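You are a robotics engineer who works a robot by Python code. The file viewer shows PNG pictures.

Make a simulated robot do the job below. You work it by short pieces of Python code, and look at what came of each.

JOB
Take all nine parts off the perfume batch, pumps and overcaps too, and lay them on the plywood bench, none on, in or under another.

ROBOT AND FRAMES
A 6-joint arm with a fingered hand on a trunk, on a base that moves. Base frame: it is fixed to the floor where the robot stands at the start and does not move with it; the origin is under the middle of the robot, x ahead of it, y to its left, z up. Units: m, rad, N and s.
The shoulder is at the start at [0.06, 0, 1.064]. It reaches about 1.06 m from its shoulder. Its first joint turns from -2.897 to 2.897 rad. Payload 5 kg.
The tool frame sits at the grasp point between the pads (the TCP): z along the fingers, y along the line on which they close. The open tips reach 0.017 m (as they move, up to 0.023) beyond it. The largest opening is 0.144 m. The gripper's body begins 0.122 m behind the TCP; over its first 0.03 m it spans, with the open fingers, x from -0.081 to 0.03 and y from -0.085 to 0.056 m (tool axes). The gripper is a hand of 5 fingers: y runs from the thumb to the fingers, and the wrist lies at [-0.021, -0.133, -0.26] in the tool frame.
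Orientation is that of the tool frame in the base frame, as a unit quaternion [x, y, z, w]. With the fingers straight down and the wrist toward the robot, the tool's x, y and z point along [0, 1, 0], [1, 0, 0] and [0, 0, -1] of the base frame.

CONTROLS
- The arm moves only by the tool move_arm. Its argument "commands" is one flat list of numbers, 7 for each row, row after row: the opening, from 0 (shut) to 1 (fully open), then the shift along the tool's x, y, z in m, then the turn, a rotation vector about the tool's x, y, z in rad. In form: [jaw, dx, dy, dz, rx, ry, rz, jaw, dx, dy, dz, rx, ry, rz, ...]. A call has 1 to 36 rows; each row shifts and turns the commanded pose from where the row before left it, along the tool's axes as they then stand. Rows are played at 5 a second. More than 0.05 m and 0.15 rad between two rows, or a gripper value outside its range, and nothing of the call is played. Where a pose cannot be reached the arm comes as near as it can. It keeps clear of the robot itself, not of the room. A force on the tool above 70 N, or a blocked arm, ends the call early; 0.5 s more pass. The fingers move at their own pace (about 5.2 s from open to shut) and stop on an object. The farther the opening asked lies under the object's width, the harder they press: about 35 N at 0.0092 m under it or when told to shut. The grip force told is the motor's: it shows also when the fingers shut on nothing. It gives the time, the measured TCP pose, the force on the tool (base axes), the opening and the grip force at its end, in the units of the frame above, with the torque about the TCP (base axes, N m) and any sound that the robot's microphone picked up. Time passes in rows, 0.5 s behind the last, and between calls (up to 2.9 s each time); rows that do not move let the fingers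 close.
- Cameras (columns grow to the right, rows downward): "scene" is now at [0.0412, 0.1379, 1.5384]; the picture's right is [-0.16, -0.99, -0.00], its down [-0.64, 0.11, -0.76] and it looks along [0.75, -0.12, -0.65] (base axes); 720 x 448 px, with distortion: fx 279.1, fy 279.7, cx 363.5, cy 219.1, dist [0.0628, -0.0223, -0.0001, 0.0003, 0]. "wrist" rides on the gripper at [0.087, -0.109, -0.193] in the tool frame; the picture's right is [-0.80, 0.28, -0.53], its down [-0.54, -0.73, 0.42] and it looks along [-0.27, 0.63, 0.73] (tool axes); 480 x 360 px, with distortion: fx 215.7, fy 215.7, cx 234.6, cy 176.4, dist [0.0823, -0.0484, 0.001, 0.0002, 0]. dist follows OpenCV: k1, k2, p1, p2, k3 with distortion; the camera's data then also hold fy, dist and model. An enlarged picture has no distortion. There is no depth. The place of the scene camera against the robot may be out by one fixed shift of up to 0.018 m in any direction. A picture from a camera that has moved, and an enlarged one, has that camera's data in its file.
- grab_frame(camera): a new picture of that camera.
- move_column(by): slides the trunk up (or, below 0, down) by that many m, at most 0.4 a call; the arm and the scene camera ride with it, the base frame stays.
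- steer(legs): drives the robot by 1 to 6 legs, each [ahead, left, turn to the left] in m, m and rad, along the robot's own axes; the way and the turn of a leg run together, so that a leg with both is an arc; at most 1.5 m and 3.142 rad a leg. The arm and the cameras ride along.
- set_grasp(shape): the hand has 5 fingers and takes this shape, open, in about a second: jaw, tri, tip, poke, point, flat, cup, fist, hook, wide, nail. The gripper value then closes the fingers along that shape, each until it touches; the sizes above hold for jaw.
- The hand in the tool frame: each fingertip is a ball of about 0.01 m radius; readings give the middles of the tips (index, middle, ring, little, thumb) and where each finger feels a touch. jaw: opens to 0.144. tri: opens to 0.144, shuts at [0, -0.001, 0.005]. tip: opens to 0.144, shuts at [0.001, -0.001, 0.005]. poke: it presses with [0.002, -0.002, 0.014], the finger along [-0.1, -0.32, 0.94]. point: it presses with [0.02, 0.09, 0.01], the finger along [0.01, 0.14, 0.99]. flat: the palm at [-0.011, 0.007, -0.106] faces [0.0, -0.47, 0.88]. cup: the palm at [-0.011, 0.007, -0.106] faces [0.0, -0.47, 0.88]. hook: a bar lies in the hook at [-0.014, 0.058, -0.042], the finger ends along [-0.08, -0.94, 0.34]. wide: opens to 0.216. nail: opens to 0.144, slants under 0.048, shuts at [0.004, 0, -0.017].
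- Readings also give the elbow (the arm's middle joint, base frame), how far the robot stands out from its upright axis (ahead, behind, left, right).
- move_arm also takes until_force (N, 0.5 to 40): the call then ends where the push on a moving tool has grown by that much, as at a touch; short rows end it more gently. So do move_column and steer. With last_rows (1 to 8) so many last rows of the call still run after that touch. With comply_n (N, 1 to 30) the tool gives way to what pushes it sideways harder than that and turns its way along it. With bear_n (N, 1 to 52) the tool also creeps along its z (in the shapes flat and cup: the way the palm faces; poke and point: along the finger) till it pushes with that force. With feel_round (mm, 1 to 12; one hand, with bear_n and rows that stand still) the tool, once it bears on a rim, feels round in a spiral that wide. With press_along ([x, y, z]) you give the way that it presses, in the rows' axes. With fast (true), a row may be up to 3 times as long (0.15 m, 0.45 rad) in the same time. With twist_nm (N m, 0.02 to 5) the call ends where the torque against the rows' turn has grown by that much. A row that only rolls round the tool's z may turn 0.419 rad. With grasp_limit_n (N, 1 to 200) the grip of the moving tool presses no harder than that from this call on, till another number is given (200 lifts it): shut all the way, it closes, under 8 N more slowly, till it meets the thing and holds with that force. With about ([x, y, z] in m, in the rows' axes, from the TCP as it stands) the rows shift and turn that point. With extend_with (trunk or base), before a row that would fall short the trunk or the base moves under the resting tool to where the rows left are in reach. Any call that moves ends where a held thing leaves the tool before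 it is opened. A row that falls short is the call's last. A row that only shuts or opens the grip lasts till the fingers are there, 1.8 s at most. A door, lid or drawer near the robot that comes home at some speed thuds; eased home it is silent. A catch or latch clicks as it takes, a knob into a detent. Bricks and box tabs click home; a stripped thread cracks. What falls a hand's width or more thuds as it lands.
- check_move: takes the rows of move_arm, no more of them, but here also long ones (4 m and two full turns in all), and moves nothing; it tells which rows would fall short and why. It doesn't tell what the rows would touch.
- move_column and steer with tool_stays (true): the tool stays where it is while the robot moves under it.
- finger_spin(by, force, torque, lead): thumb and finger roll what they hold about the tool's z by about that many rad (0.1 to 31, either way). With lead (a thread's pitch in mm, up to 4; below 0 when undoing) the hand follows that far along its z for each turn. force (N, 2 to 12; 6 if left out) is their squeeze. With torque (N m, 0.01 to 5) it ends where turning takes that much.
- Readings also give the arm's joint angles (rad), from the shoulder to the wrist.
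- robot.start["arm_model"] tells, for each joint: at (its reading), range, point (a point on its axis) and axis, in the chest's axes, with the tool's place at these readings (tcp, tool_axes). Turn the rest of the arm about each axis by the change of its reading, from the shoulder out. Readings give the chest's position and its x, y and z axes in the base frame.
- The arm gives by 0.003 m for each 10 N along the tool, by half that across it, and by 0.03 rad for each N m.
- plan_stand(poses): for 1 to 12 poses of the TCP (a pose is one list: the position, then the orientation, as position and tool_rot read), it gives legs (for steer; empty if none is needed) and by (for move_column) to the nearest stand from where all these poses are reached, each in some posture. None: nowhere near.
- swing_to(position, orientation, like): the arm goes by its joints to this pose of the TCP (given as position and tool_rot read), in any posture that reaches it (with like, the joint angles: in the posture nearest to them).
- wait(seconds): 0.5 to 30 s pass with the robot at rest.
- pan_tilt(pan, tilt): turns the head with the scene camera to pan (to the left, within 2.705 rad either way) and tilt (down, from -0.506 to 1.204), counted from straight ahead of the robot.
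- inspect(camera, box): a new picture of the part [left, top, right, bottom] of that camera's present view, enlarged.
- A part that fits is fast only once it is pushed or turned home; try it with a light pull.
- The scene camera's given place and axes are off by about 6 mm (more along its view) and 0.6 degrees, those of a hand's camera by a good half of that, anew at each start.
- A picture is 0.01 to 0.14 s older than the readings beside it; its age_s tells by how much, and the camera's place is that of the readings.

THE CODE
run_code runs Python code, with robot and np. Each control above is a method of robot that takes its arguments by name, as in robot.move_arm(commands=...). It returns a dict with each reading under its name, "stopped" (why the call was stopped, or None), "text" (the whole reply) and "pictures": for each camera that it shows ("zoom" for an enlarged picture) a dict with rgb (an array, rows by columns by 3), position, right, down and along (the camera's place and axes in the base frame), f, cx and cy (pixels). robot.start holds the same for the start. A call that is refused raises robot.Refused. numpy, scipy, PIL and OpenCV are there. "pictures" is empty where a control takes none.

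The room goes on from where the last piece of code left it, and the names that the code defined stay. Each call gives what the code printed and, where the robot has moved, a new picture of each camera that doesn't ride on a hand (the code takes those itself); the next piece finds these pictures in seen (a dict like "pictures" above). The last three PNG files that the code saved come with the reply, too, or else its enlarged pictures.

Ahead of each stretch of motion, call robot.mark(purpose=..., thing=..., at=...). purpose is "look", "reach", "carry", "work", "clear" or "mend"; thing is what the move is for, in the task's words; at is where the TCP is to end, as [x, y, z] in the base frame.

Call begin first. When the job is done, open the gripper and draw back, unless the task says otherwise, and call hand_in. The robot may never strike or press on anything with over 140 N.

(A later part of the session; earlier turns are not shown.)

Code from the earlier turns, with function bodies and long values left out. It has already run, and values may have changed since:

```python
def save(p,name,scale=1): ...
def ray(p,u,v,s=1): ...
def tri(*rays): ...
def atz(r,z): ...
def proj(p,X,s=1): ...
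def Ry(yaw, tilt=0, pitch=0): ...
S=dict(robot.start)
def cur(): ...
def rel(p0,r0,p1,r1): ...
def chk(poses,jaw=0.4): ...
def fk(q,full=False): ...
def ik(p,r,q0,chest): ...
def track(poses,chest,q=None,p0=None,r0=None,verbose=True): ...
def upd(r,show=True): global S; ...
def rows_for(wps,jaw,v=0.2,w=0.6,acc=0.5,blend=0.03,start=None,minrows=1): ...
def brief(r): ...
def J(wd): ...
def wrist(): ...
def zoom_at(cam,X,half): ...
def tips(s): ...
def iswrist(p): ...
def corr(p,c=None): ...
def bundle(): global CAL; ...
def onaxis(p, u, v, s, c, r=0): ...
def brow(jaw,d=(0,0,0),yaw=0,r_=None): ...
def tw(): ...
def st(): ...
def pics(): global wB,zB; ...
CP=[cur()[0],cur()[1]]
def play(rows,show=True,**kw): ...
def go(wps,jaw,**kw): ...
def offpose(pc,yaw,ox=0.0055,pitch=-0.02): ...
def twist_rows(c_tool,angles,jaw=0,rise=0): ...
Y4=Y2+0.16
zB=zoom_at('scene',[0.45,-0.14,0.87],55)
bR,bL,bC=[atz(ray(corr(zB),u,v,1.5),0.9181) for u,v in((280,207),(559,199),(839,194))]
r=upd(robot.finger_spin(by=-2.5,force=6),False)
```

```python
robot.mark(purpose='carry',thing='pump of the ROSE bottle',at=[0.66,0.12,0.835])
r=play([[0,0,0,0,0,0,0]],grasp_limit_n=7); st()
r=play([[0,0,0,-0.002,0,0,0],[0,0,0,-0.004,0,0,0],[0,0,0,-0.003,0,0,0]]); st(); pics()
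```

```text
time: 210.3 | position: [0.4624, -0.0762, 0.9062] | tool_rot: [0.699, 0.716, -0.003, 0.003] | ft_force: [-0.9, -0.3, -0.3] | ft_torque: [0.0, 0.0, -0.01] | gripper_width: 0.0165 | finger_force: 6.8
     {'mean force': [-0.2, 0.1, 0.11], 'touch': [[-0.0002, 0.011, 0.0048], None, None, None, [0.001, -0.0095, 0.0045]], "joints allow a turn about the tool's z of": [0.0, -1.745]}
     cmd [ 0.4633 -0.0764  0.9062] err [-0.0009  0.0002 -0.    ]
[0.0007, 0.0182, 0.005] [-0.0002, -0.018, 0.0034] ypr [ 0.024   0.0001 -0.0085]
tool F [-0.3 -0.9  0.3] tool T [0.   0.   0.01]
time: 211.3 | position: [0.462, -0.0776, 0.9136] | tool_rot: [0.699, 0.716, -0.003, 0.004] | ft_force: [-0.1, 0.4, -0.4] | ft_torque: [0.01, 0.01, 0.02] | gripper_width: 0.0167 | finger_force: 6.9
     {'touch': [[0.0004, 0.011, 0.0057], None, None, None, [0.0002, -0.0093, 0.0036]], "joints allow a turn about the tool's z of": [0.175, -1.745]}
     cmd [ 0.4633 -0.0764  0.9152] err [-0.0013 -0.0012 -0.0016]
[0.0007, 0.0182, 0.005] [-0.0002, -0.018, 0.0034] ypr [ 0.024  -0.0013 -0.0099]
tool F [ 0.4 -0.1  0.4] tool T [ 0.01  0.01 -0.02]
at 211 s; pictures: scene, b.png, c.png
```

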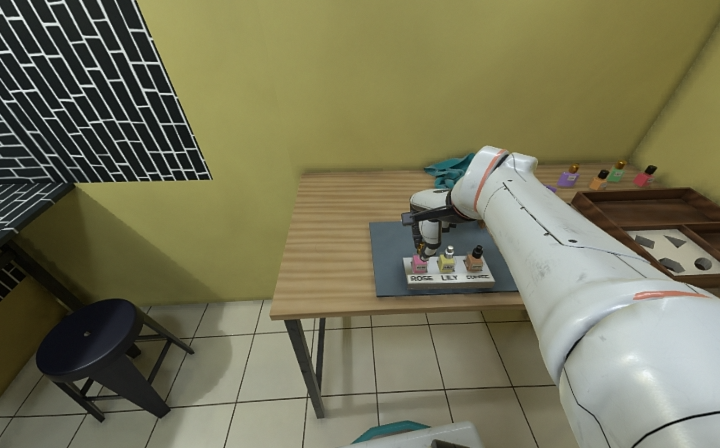

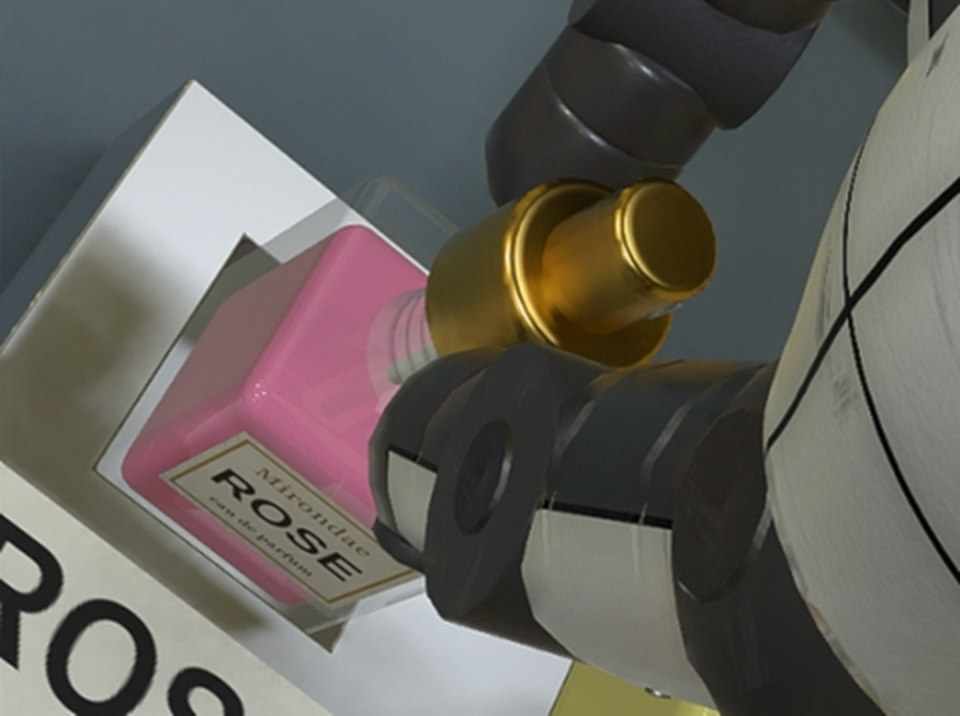

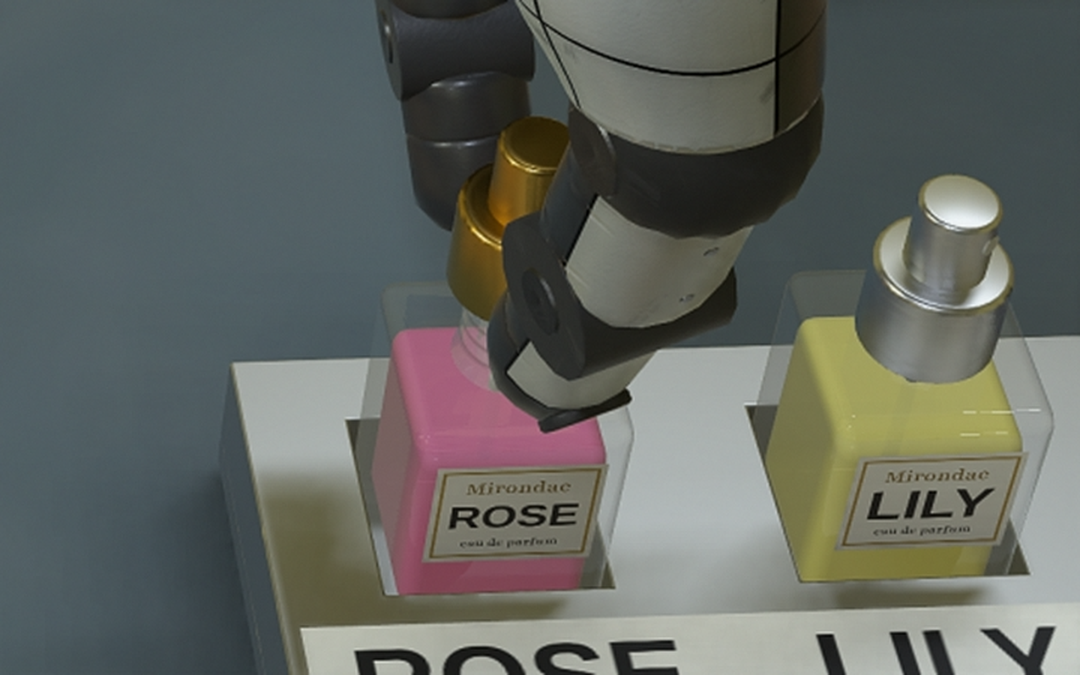

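```python
RL=Ry(-0.1,-1.1)
def pump_path(pl):
    return [([CP[0][0],CP[0][1],0.995],CP[1]),([CP[0][0]+0.35*(pl[0]-CP[0][0]),max(CP[0][1]+0.07,-0.03),0.985],Ry(0,-0.35)),([pl[0],pl[1],0.905],RL),([pl[0],pl[1],0.856],RL)]
pl=[0.66,0.115]
rows=rows_for(pump_path(pl),0,start=(CP[0].copy(),CP[1]),v=0.13,w=0.6,acc=0.3,blend=0.025); print(len(rows))
t=robot.check_move(commands=[float(x) for row in rows for x in row])['text']; print(t)
if t.startswith('every'):
    r=play(rows); st()
    wB=zoom_at('wrist',cur()[0],70);zB=zoom_at('scene',cur()[0],45); save(wB,'b.png',2); save(zB,'c.png',1.5)
```

```text
22
every row is in reach
fingertips at the last pose, as now bent (base frame): [[0.677, 0.109, 0.851], [0.664, 0.183, 0.902], [0.66, 0.182, 0.927], [0.658, 0.181, 0.946], [0.641, 0.113, 0.852]]
time: 216.4 | position: [0.6582, 0.1145, 0.8548] | tool_rot: [0.632, 0.57, -0.389, 0.351] | ft_force: [-0.4, 0.8, -0.5] | ft_torque: [-0.01, -0.02, 0.03] | gripper_width: 0.0157 | finger_force: 7.3
     {'touch': [[-0.0002, 0.0121, 0.0064], None, None, None, [0.0008, -0.0077, 0.004]], "joints allow a turn about the tool's z of": [1.047, -1.92]}
     cmd [0.66  0.115 0.856] err [-0.0018 -0.0005 -0.0012]
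[0.0015, 0.0195, 0.0059] [-0.0009, -0.017, 0.0034] ypr [-0.1029 -0.0002 -1.1037]
tool F [ 0.8 -0.5 -0.4] tool T [-0.04 -0.01  0.01]
at 216 s; pictures: scene, b.png, c.png
```

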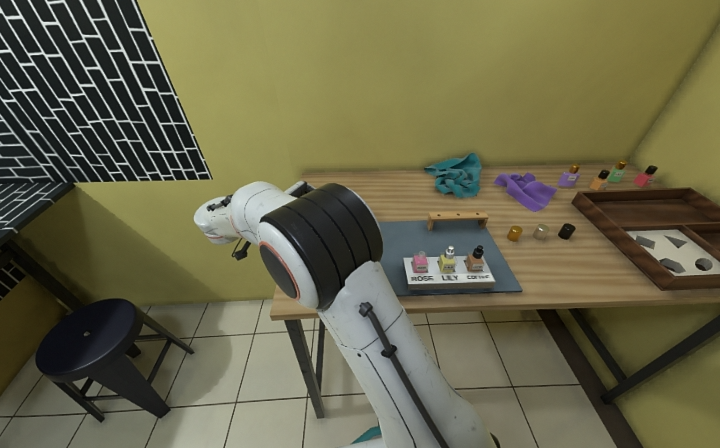

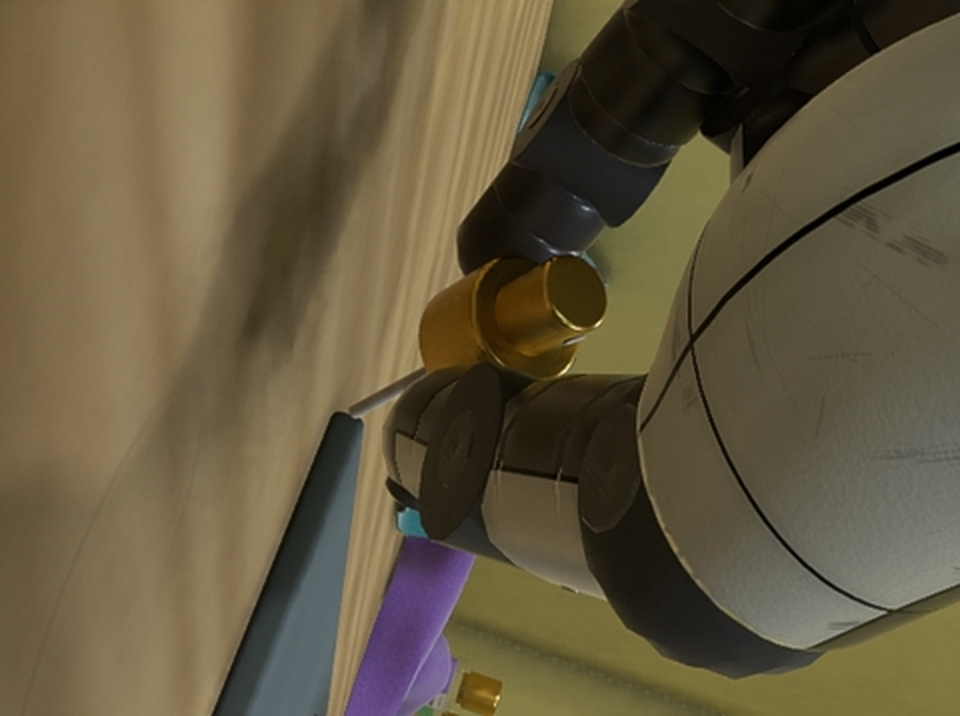

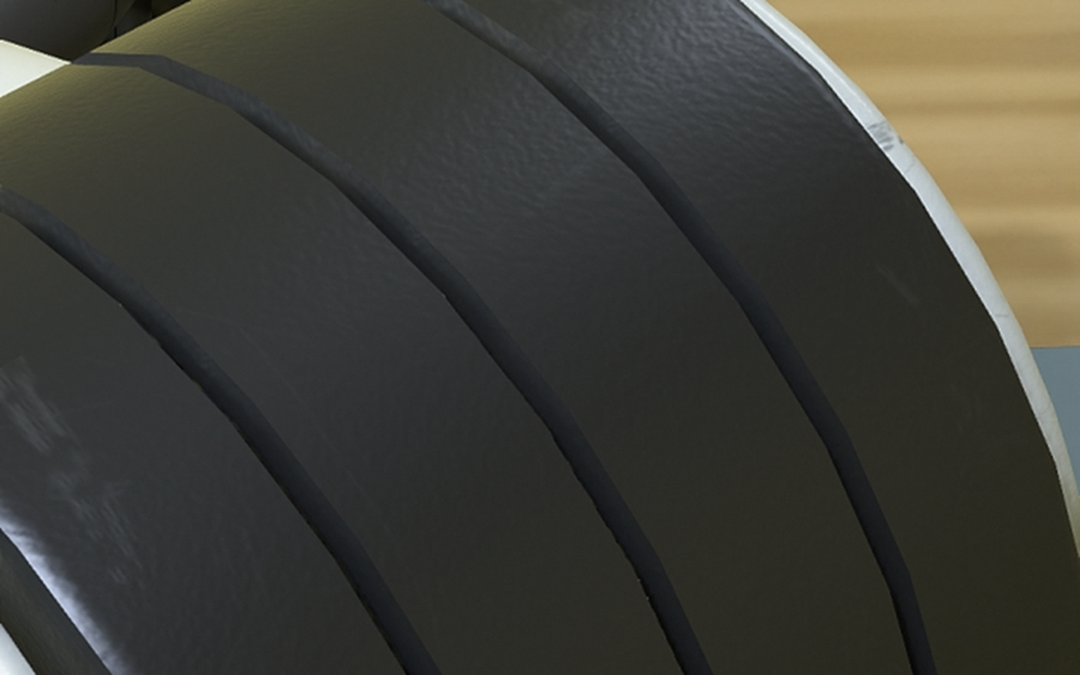

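```python
zN=zoom_at('scene',[0.45,-0.14,0.87],55); save(zN,'c.png',1.5)
r=play([brow(0,[0,0.0005,-0.003])]*9,until_force=3); st()
wB=zoom_at('wrist',cur()[0],60); save(wB,'b.png',2)
```

```text
time: 218.8 | position: [0.6583, 0.1178, 0.832] | tool_rot: [0.632, 0.57, -0.39, 0.352] | ft_force: [0.4, -0.9, 1.9] | ft_torque: [0.0, 0.01, 0.01] | gripper_width: 0.0156 | finger_force: 6.8
     {'stopped': "stopped in row 9: the force on the tool changed by as much as was asked; the commanded pose now lies on the row's line, as far along as the tool got", 'touch': [[-0.0001, 0.0121, 0.0055], None, None, None, [-0.0005, -0.0077, 0.0056]], "joints allow a turn about the tool's z of": [1.047, -1.92], 'stopped in row 9': "the force on the tool changed by as much as was asked; the commanded pose now lies on the row's line, as far along as the tool got"}
     cmd [0.6583 0.1178 0.832 ] err [0. 0. 0.]
[0.0015, 0.0195, 0.0059] [-0.0009, -0.0173, 0.0041] ypr [-0.1029 -0.0003 -1.1061]
tool F [-2.1  0.5 -0.1] tool T [-0.   -0.   -0.01]
at 219 s; pictures: scene, c.png, b.png
```

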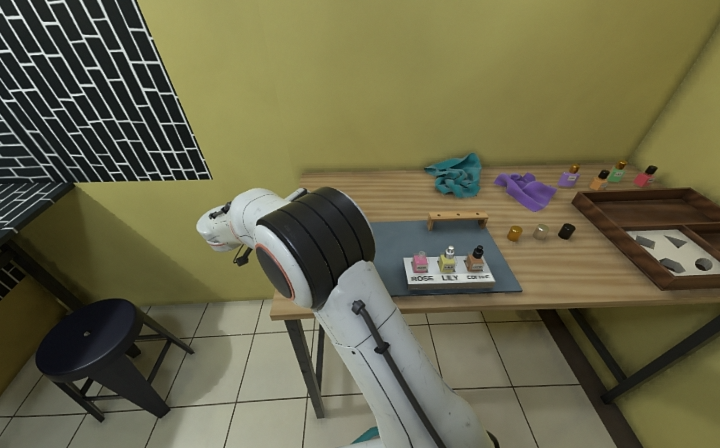

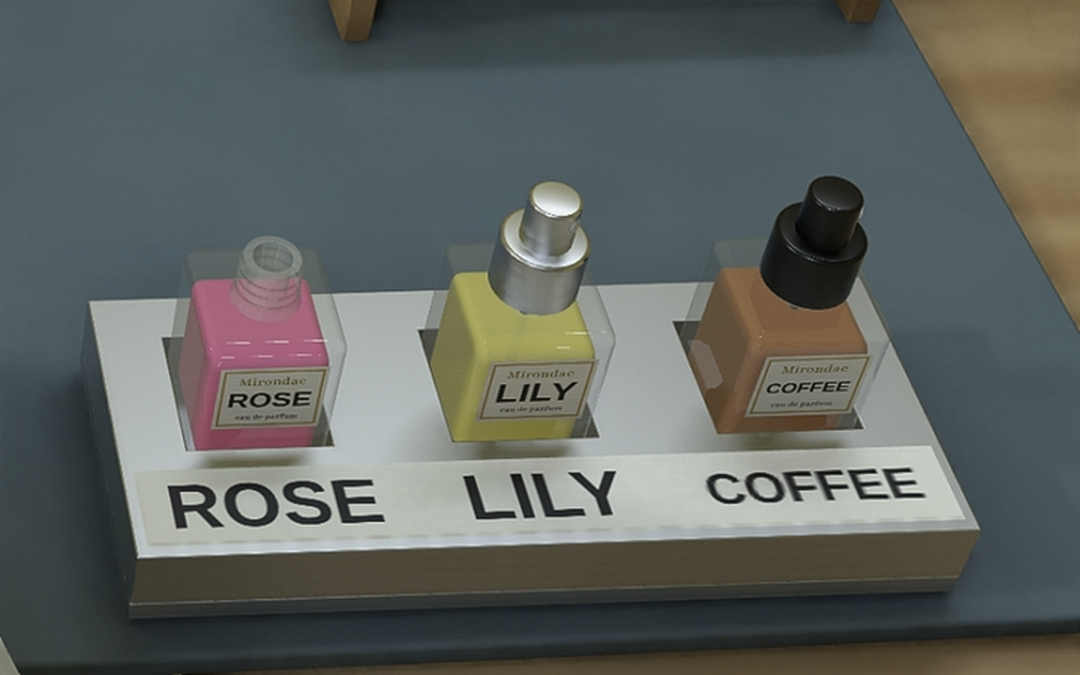

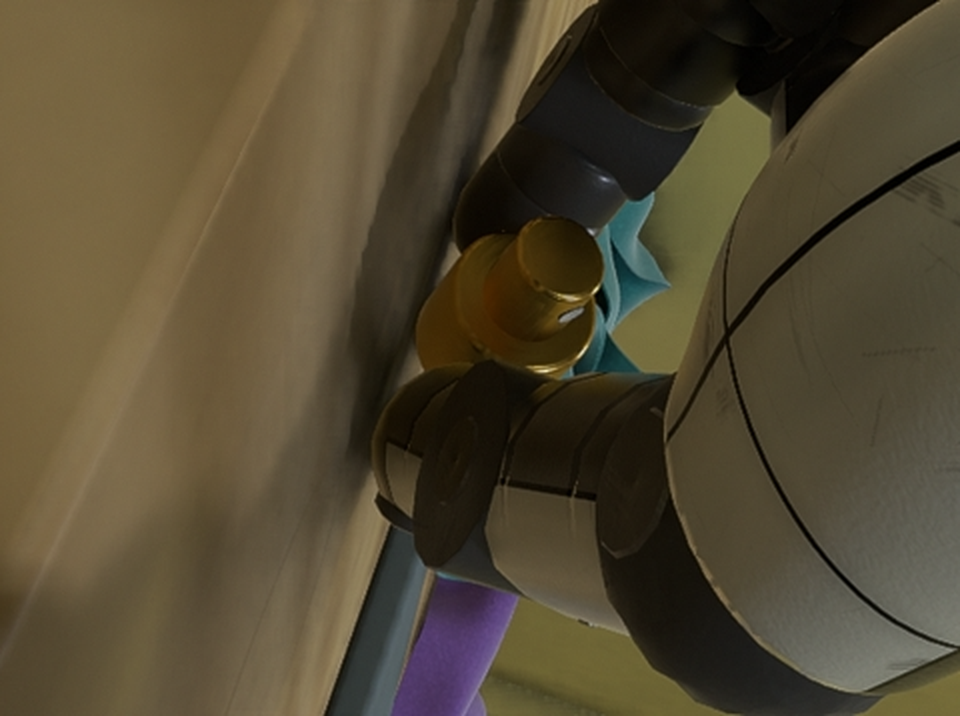

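```python
robot.mark(purpose='clear',thing='pump of the ROSE bottle',at=list(S['position']))
r=play([[J(0.04),0,0,0,0,0,0]]); st()
wB=zoom_at('wrist',cur()[0],60); save(wB,'b.png',2)
```

```text
time: 220.8 | position: [0.6582, 0.1178, 0.8317] | tool_rot: [0.632, 0.57, -0.39, 0.351] | ft_force: [-0.3, 0.0, 1.0] | ft_torque: [0.03, -0.04, -0.02] | gripper_width: 0.0392 | finger_force: 3.1
     {'mean force': [0.03, -0.11, 1.09], "joints allow a turn about the tool's z of": [1.047, -1.92]}
     cmd [0.6583 0.1178 0.832 ] err [-0.0001  0.     -0.0003]
[0.0009, 0.027, 0.0044] [0.0001, -0.0251, 0.0029] ypr [-0.1036  0.0009 -1.1049]
tool F [-0.9 -0.3 -0.4] tool T [0.   0.03 0.04]
at 221 s; pictures: scene, b.png
```

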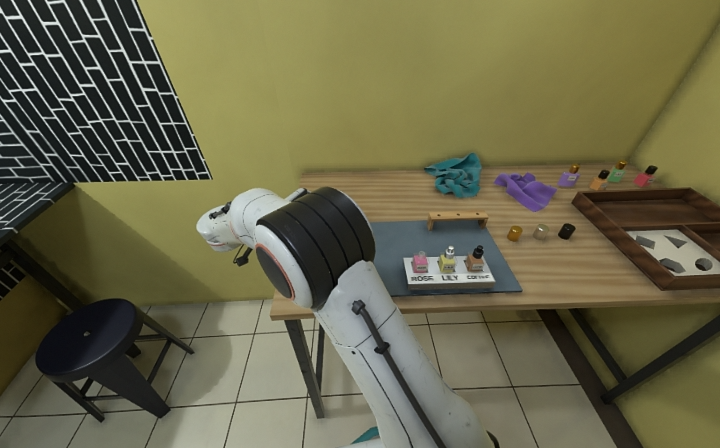

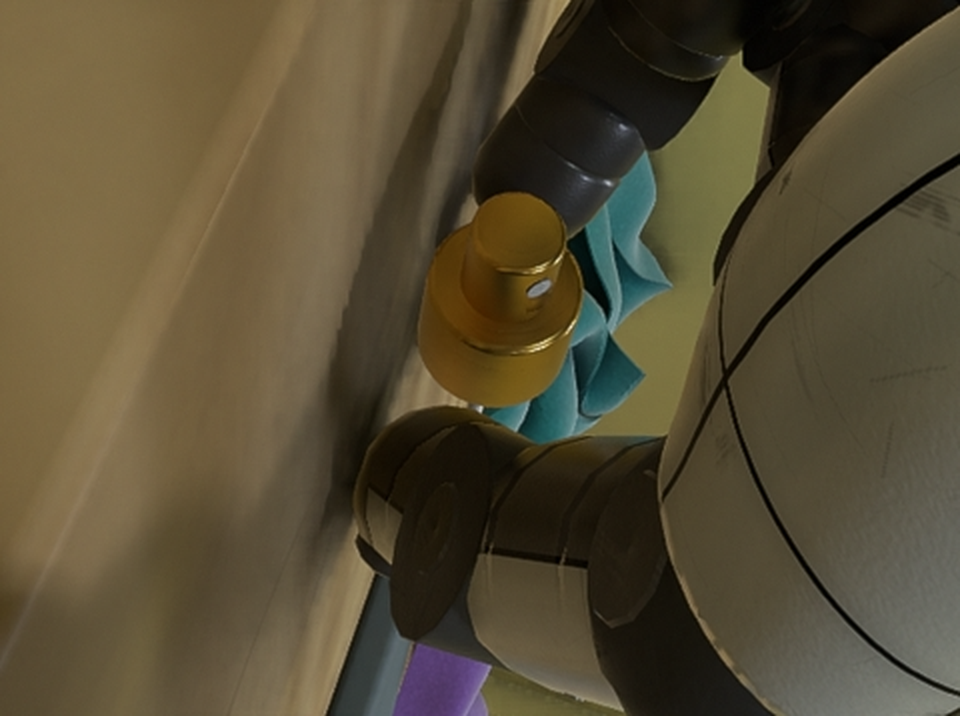

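```python
pc=bL+[-0.0005,-0.001,0]
g=np.r_[pc[:2],0.9060]-Ry(Y4).apply([0.0005,-0.0003,0])
robot.mark(purpose='reach',thing='pump of the LILY bottle',at=[float(x) for x in g])
def back_path(g):
    return [(CP[0]+[0,0,0.07],CP[1]),([0.5*(CP[0][0]+g[0])-0.02,-0.02,0.965],Ry(0,-0.45)),(g+[0,0,0.058],Ry(Y4)),(g,Ry(Y4))]
r=go(back_path(g),J(0.04),v=0.15,w=0.6,acc=0.25,blend=0.025); st(); T=tips(S); print(T[[0,4]],T[[0,4]].mean(0),pc); pics()
save(zoom_at('scene',[0.62,0.1,0.83],50),'a.png',1.5)
```

```text
time: 226.5 | position: [0.454, -0.1391, 0.9064] | tool_rot: [0.697, 0.717, 0.001, 0.0] | ft_force: [0.3, 0.6, 0.5] | ft_torque: [-0.01, 0.0, -0.02] | gripper_width: 0.0401 | finger_force: 0.0
     {"joints allow a turn about the tool's z of": [0.175, -1.571]}
     cmd [ 0.4541 -0.1404  0.906 ] err [-0.0001  0.0013  0.0004]
[0.001, 0.0317, 0.0061] [-0.0001, -0.0307, 0.0038] ypr [ 0.0283 -0.0014  0.0014]
tool F [ 0.6  0.3 -0.5] tool T [ 0.   -0.01  0.02]
[[ 0.4857 -0.1372  0.9003]
 [ 0.4233 -0.1401  0.9026]] [ 0.4545 -0.1386  0.9015] [ 0.4538 -0.1399  0.9181]
at 226 s; pictures: scene, b.png, c.png, a.png
```

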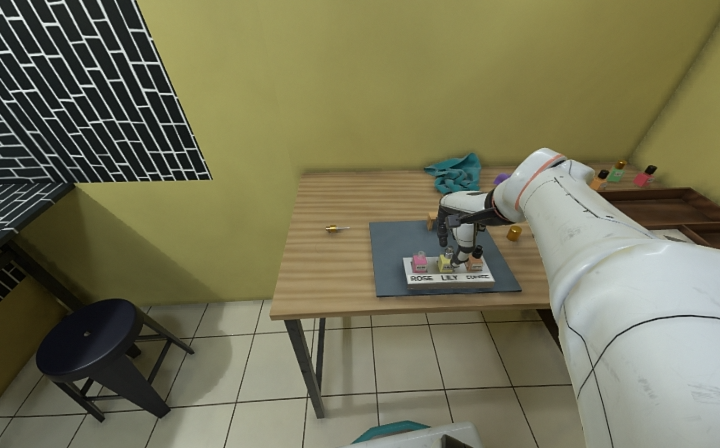

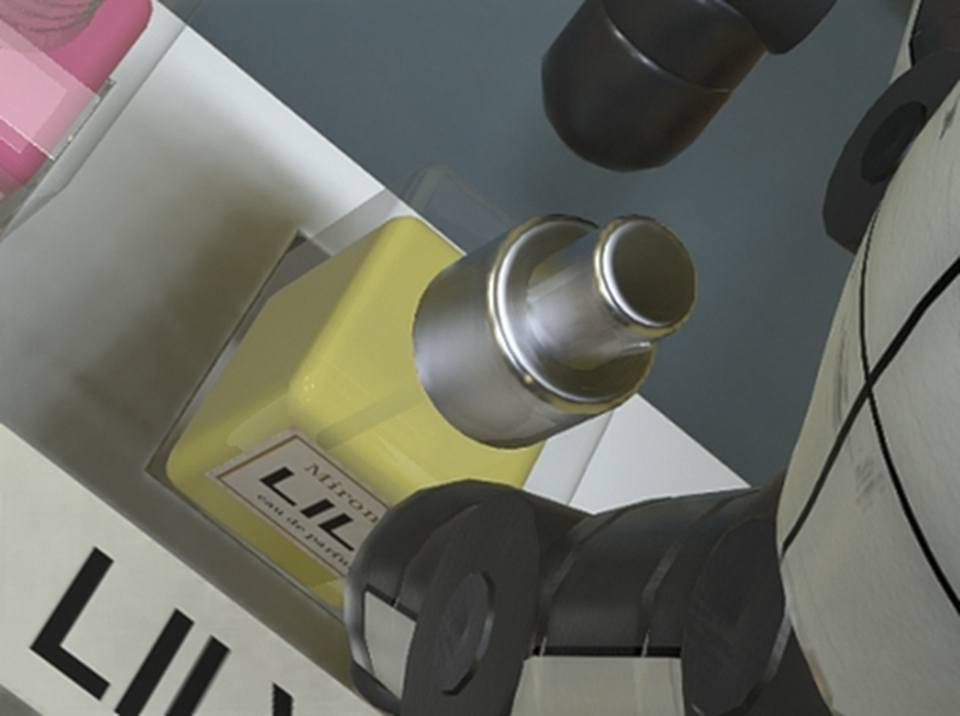

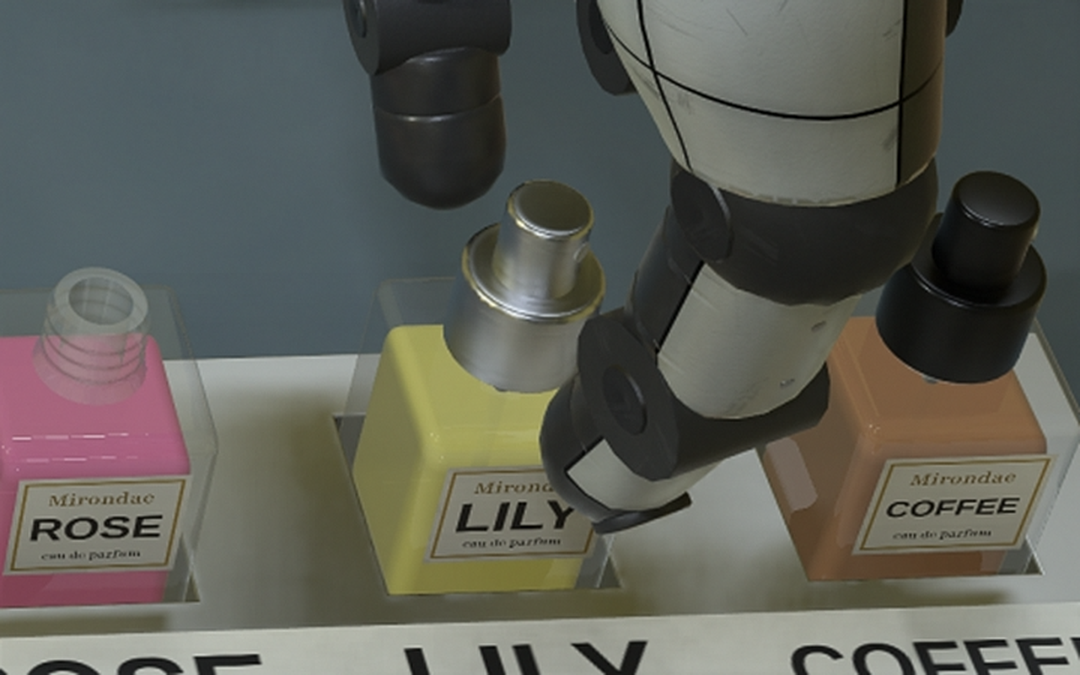

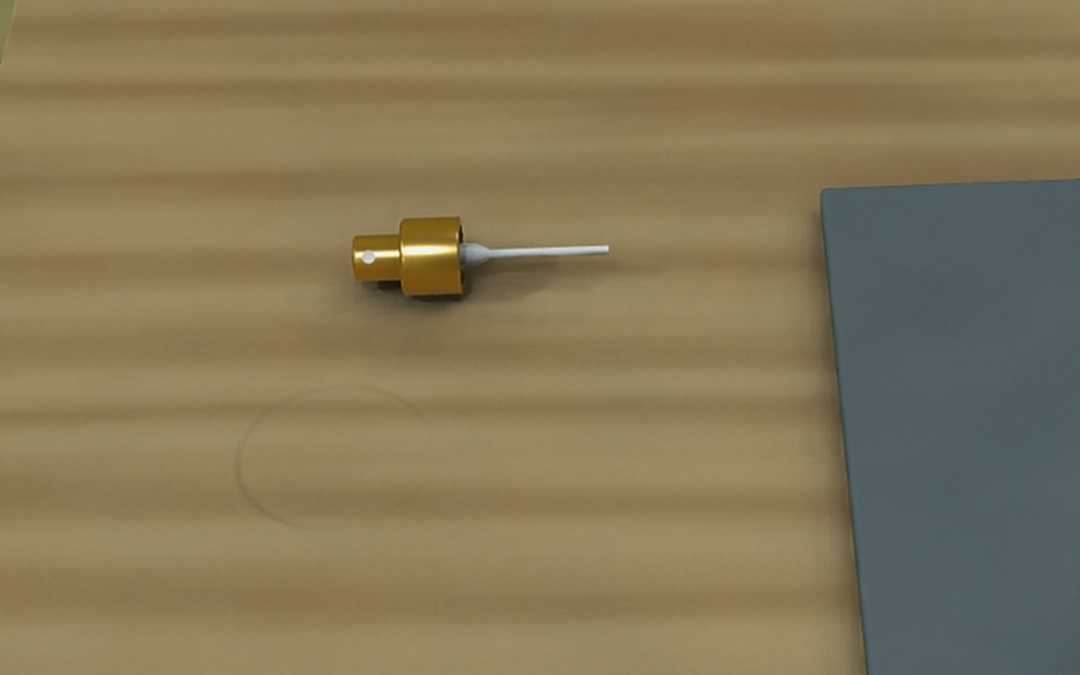

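```python
robot.mark(purpose='work',thing='pump of the LILY bottle',at=[float(x) for x in g])
r=upd(robot.finger_spin(by=-5.5,force=6),False); brief(r); st(); pics(); save(zB,'a.png',1.5)
if r['stopped'] is None and r['fingers rolled']<-5:
    r=upd(robot.finger_spin(by=-4.5,force=6),False); brief(r); st(); pics()
```

```text
time: 247.6 | position: [0.454, -0.1394, 0.9063] | tool_rot: [0.698, 0.716, 0.0, 0.001] | ft_force: [-0.1, 0.8, 0.5] | ft_torque: [0.02, 0.03, 0.01] | gripper_width: 0.0278 | finger_force: 0.1
     {'mean force': [0.1, -0.01, 0.07], 'fingers rolled': -5.515, 'strokes': 9}
[0.0025, 0.0222, 0.0061] [-0.0011, -0.0249, 0.0034] ypr [ 0.0255 -0.0014 -0.0014]
tool F [ 0.8 -0.1 -0.5] tool T [ 0.03  0.02 -0.01]
time: 264.6 | position: [0.454, -0.1394, 0.9062] | tool_rot: [0.698, 0.716, 0.0, 0.001] | ft_force: [0.9, 0.1, 0.7] | ft_torque: [-0.03, -0.02, 0.06] | gripper_width: 0.0267 | finger_force: 0.0
     {'mean force': [0.19, 0.04, 0.12], 'fingers rolled': -4.503, 'strokes': 7}
[0.0003, 0.0203, 0.0054] [0.0007, -0.0249, 0.0035] ypr [ 0.0255 -0.0014 -0.0014]
tool F [ 0.1  0.9 -0.7] tool T [-0.02 -0.03 -0.06]
at 265 s; pictures: scene, a.png, b.png, c.png
```

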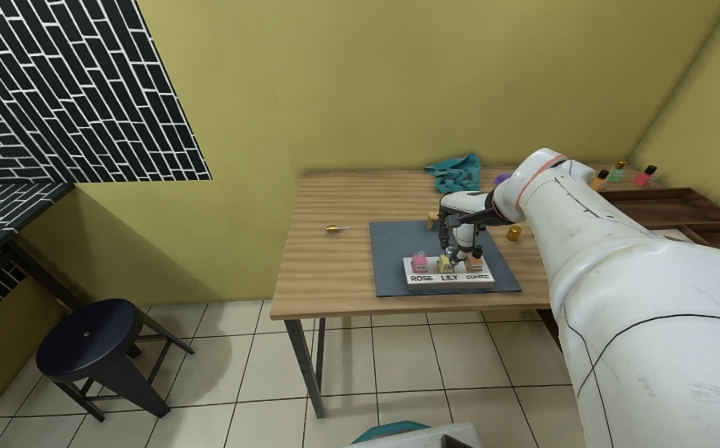

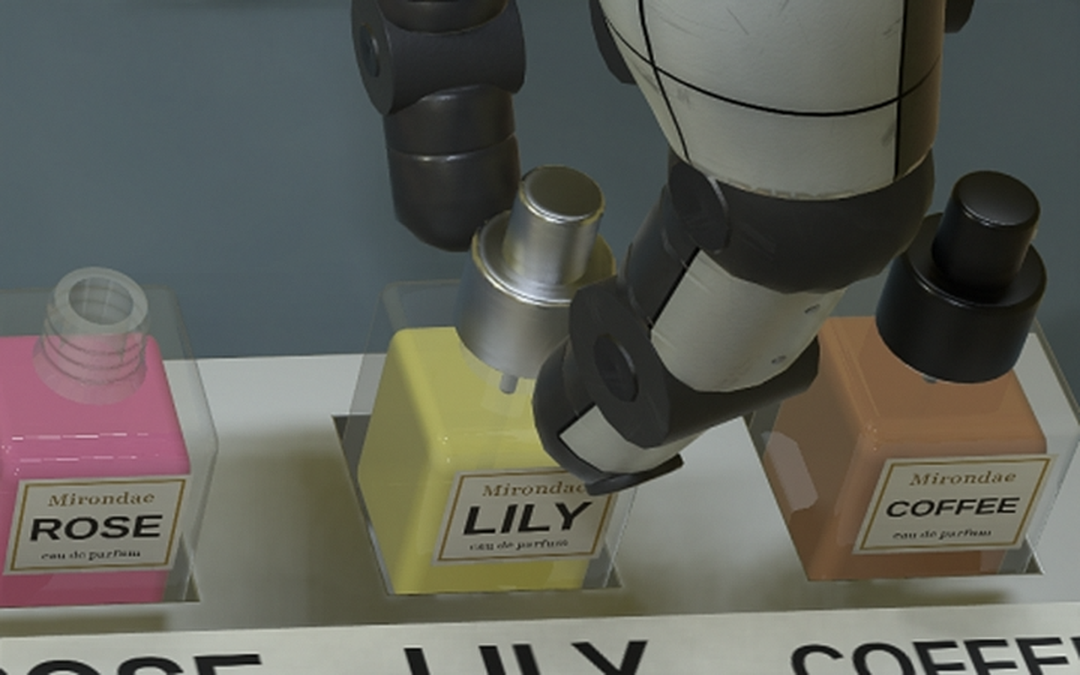

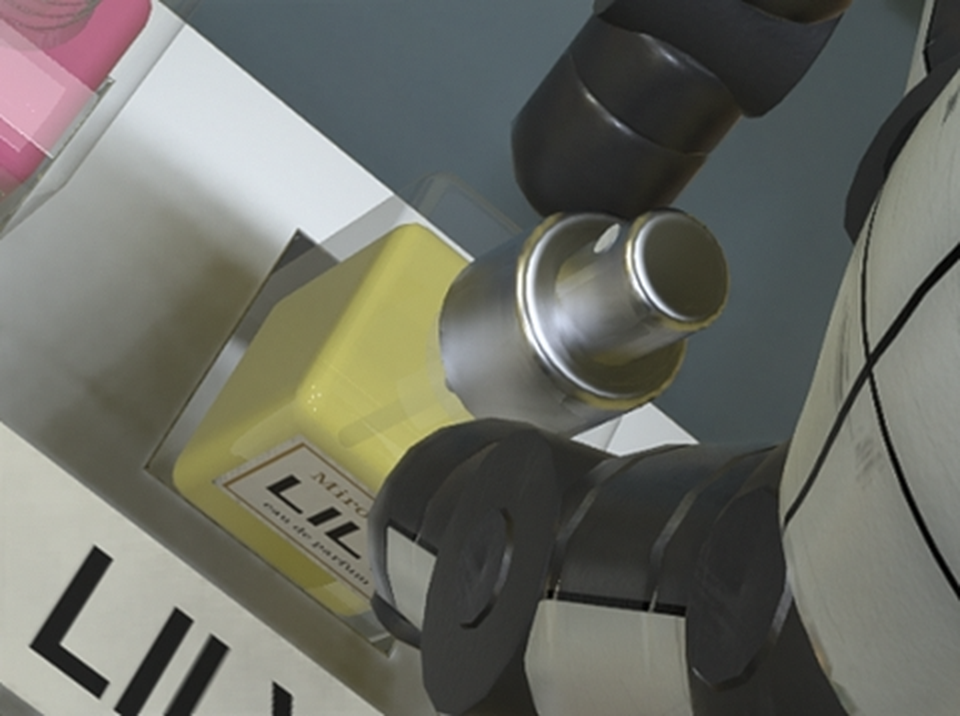

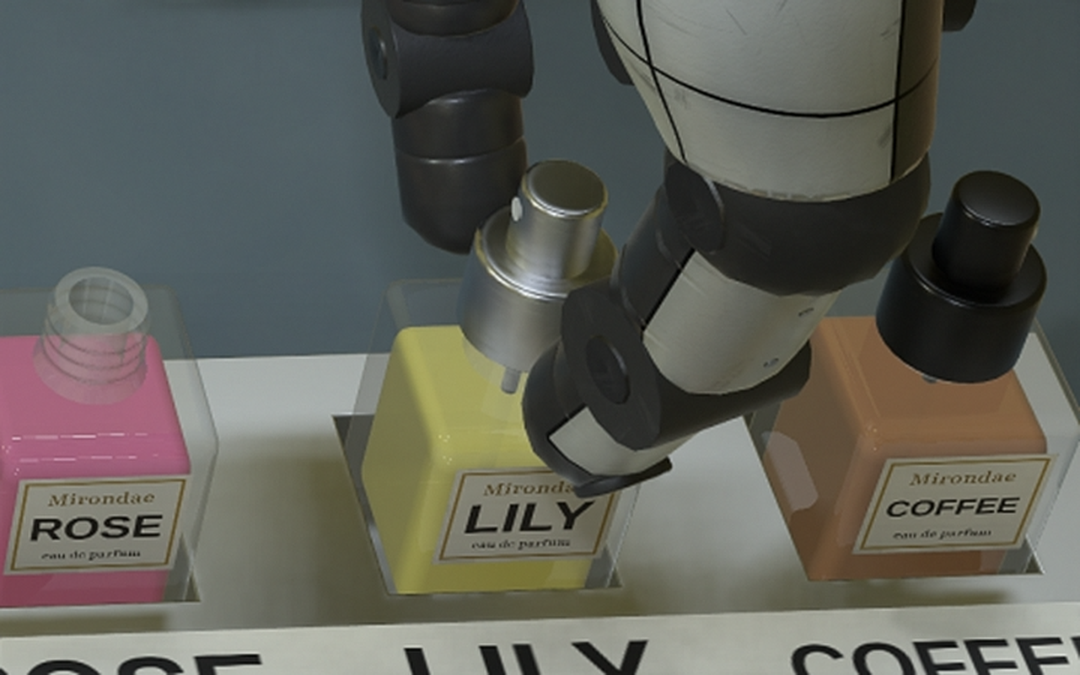

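```python
robot.mark(purpose='carry',thing='pump of the LILY bottle',at=[0.575,0.128,0.832])
r=play([[0,0,0,0,0,0,0]],grasp_limit_n=7); st()
r=play([[0,0,0,-0.002,0,0,0],[0,0,0,-0.004,0,0,0],[0,0,0,-0.003,0,0,0]]); st(); pics()
```

```text
time: 265.9 | position: [0.454, -0.1394, 0.9062] | tool_rot: [0.698, 0.716, 0.0, 0.001] | ft_force: [0.6, 0.5, 0.5] | ft_torque: [-0.05, 0.01, -0.01] | gripper_width: 0.0186 | finger_force: 6.8
     {'mean force': [0.17, 0.03, 0.08], 'touch': [[0.0014, 0.0088, 0.0052], None, None, None, [0.0021, -0.0114, 0.0039]], "joints allow a turn about the tool's z of": [0.175, -1.571]}
     cmd [ 0.4541 -0.1404  0.906 ] err [-0.0001  0.001   0.0002]
[0.0016, 0.0164, 0.0042] [0.0006, -0.0198, 0.003] ypr [ 0.0255 -0.0014 -0.0014]
tool F [ 0.5  0.6 -0.5] tool T [ 0.01 -0.05  0.01]
time: 266.8 | position: [0.4545, -0.1396, 0.9155] | tool_rot: [0.698, 0.716, 0.001, 0.002] | ft_force: [-0.4, -0.3, -0.4] | ft_torque: [-0.03, 0.01, -0.03] | gripper_width: 0.0182 | finger_force: 7.6
     {'touch': [[0.0002, 0.0092, 0.0055], None, None, None, [0.0023, -0.0113, 0.0036]], "joints allow a turn about the tool's z of": [4.363, -1.571]}
     cmd [ 0.4541 -0.1404  0.915 ] err [0.0004 0.0008 0.0005]
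[0.0004, 0.0171, 0.0054] [0.0006, -0.0198, 0.003] ypr [ 0.0255 -0.0042 -0.0015]
tool F [-0.3 -0.4  0.4] tool T [ 0.01 -0.03  0.03]
at 267 s; pictures: scene, b.png, c.png
```

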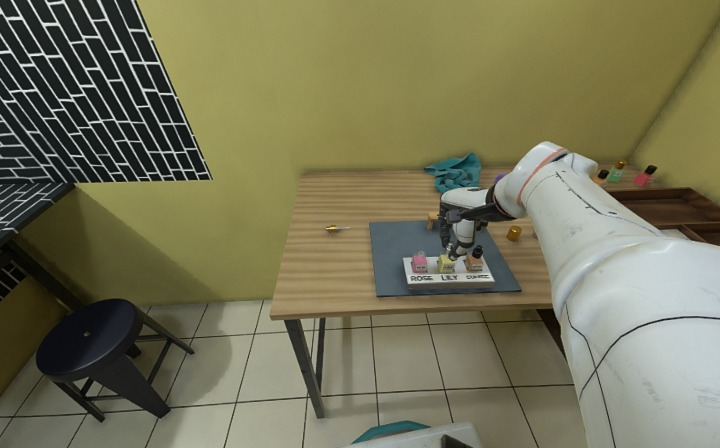

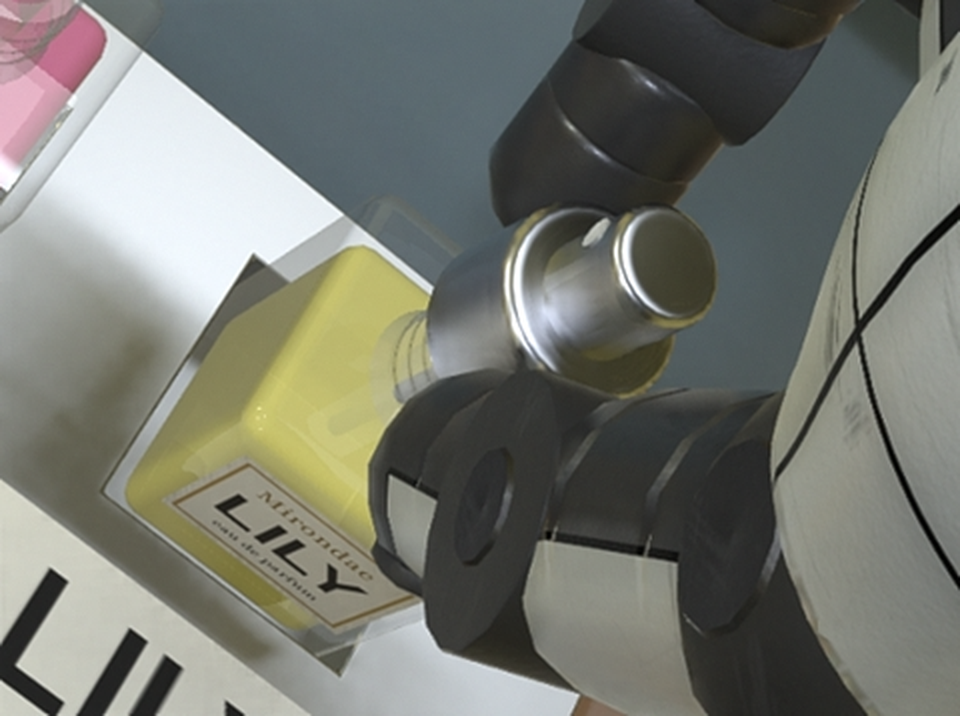

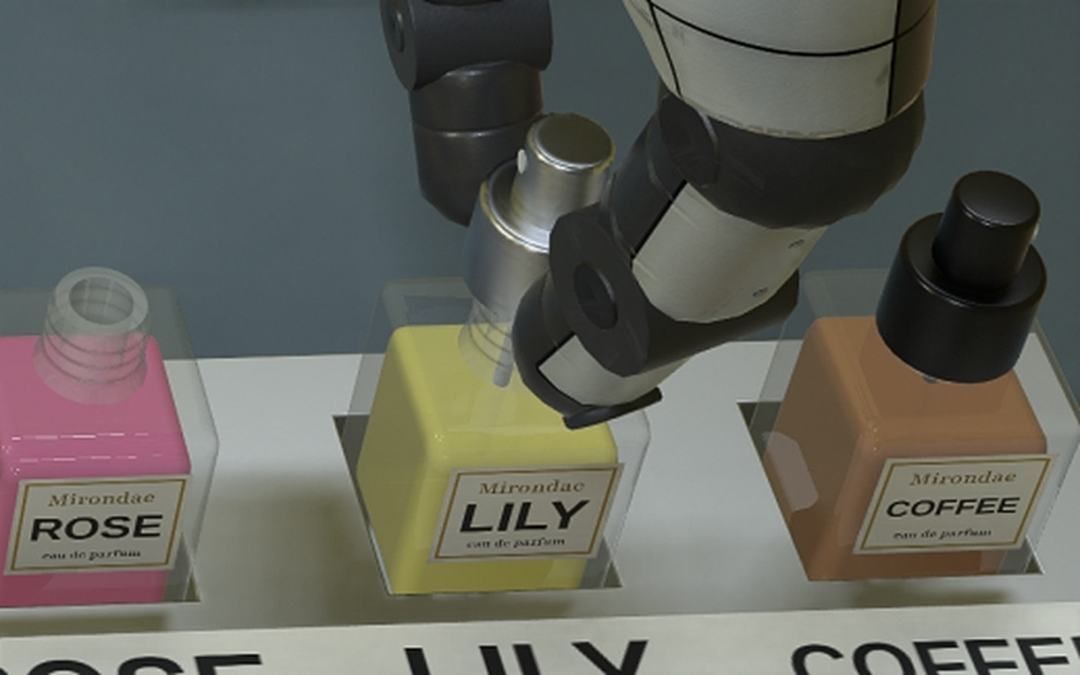

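```python
def lay_pump(pl,name):
    global wB
    rows=rows_for(pump_path(pl),0,start=(CP[0].copy(),CP[1]),v=0.13,w=0.6,acc=0.3,blend=0.025)
    t=robot.check_move(commands=[float(x) for row in rows for x in row])['text']; print(t[:200])
    assert t.startswith('every')
    robot.mark(purpose='carry',thing=name,at=[pl[0],pl[1]+0.004,0.832])
    r=play(rows); assert r['stopped'] is None
    r=play([brow(0,[0,0.0005,-0.003])]*10,until_force=2.5); st()
    save(zoom_at('wrist',cur()[0],60),'a.png',2)
    assert r['stopped'] and r['position'][2]<0.836
    robot.mark(purpose='clear',thing=name,at=list(S['position']))
    r=play([[J(0.04),0,0,0,0,0,0]]); st()
    wB=zoom_at('wrist',cur()[0],60); save(wB,'b.png',2)
lay_pump([0.565,0.127],'pump of the LILY bottle')
```

```text
every row is in reach
fingertips at the last pose, as now bent (base frame): [[0.583, 0.122, 0.854], [0.569, 0.196, 0.905], [0.566, 0.194, 0.93], [0.565, 0.193, 0.95], [0.546, 0.126, 0.854]]
time: 272.4 | position: [0.5653, 0.1282, 0.8581] | tool_rot: [0.63, 0.575, -0.386, 0.351] | ft_force: [-1.0, 0.3, -0.7] | ft_torque: [-0.04, 0.05, 0.02] | gripper_width: 0.0144 | finger_force: 6.7
     {'touch': [[0.0007, 0.0104, 0.0066], None, None, None, [0.0013, -0.0101, 0.0041]], "joints allow a turn about the tool's z of": [1.047, -2.269]}
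     cmd [0.565 0.127 0.856] err [0.0003 0.0012 0.0021]
time: 274.9 | position: [0.5664, 0.1317, 0.8331] | tool_rot: [0.63, 0.575, -0.386, 0.351] | ft_force: [-0.3, -0.5, 1.1] | ft_torque: [-0.03, 0.02, -0.01] | gripper_width: 0.0145 | finger_force: 7.5
     {'stopped': "stopped in row 10: the force on the tool changed by as much as was asked; the commanded pose now lies on the row's line, as far along as the tool got", 'touch': [[0.0014, 0.01, 0.0057], None, None, None, [0.0008, -0.0112, 0.0047]], "joints allow a turn about the tool's z of": [1.047, -2.269], 'stopped in row 10': "the force on the tool changed by as much as was asked; the commanded pose now lies on the row's line, as far along as the tool got"}
     cmd [0.5664 0.1317 0.8331] err [0. 0. 0.]
[0.0014, 0.0164, 0.0062] [0.0, -0.0206, 0.0046] ypr [-0.0922  0.0016 -1.0979]
tool F [-1.2 -0.3 -0. ] tool T [ 0.02 -0.03 -0.01]
time: 276.6 | position: [0.5664, 0.1324, 0.8347] | tool_rot: [0.631, 0.574, -0.387, 0.351] | ft_force: [-0.5, 0.0, -0.3] | ft_torque: [-0.01, -0.02, 0.02] | gripper_width: 0.041 | finger_force: 0.0
     {'mean force': [-0.02, -0.09, 0.17], "joints allow a turn about the tool's z of": [1.047, -2.269]}
     cmd [0.5664 0.1317 0.8331] err [0.     0.0007 0.0016]
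[0.0009, 0.0307, 0.006] [-0.0007, -0.0313, 0.0038] ypr [-0.0953  0.0013 -1.0991]
tool F [ 0.2 -0.5  0.2] tool T [-0.03 -0.01  0.01]
at 277 s; pictures: scene, a.png, b.png
```

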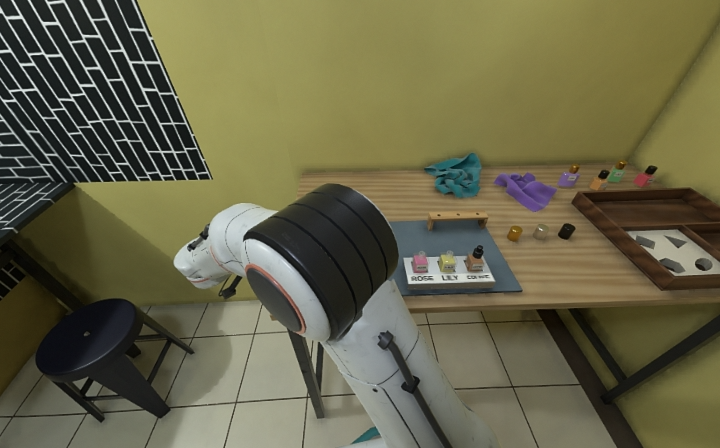

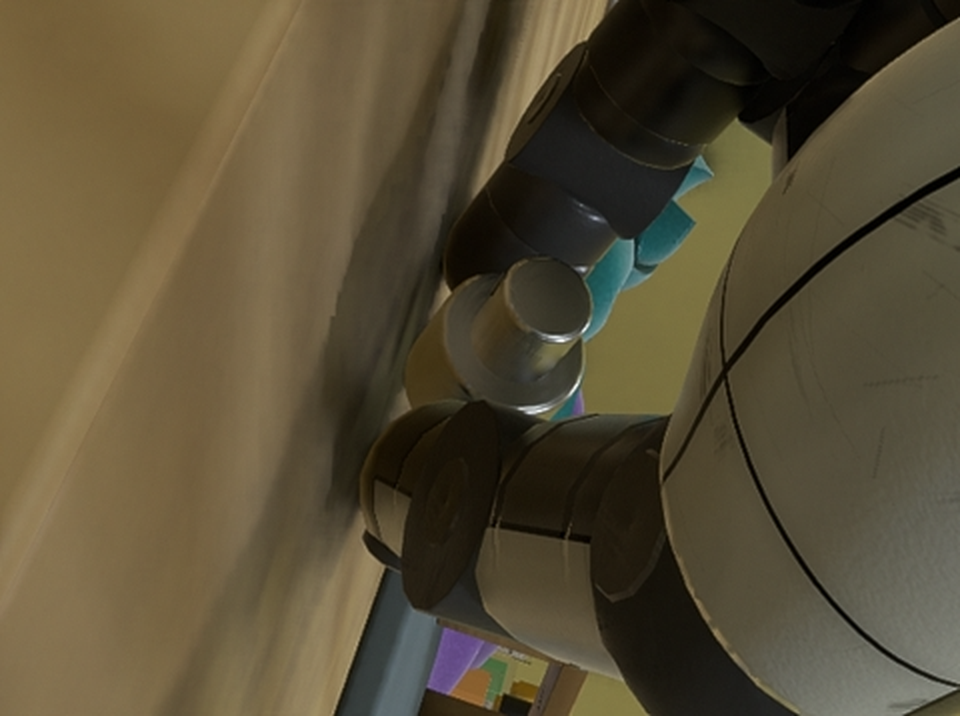

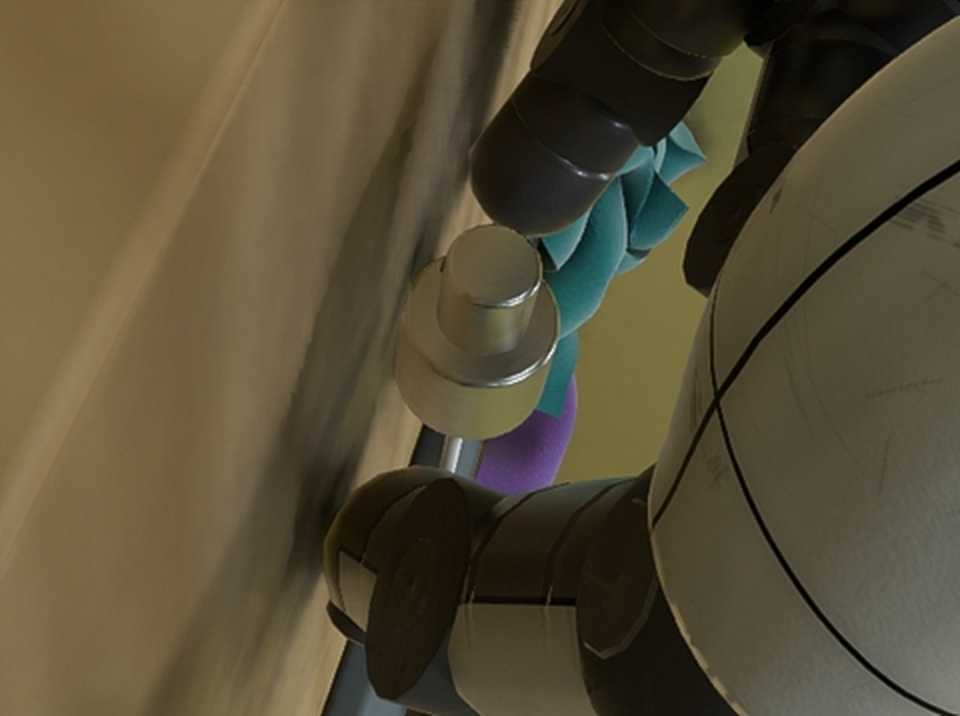

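```python
pc=bC+[-0.0005,-0.001,0]
g=np.r_[pc[:2],0.9062]-Ry(Y4).apply([0.0005,-0.0003,0])
robot.mark(purpose='reach',thing='pump of the COFFEE bottle',at=[float(x) for x in g])
r=go(back_path(g),J(0.04),v=0.15,w=0.6,acc=0.25,blend=0.025); st(); T=tips(S); print(T[[0,4]],T[[0,4]].mean(0),pc); pics()
save(zoom_at('scene',[0.60,0.1,0.83],50),'a.png',1.5)
```

```text
time: 282.2 | position: [0.4428, -0.2043, 0.906] | tool_rot: [0.7, 0.714, -0.001, -0.002] | ft_force: [0.1, 0.2, 1.2] | ft_torque: [0.03, 0.03, -0.04] | gripper_width: 0.041 | finger_force: 0.1
     {"joints allow a turn about the tool's z of": [0.349, -1.396]}
     cmd [ 0.4446 -0.2051  0.9062] err [-0.0018  0.0008 -0.0002]
[0.0009, 0.0307, 0.006] [-0.0007, -0.0313, 0.0038] ypr [0.0198 0.0042 0.0015]
tool F [ 0.2  0.1 -1.2] tool T [0.03 0.03 0.04]
[[ 0.4735 -0.2028  0.8999]
 [ 0.4115 -0.2056  0.9023]] [ 0.4425 -0.2042  0.9011] [ 0.4443 -0.2046  0.9181]
at 282 s; pictures: scene, b.png, c.png, a.png
```

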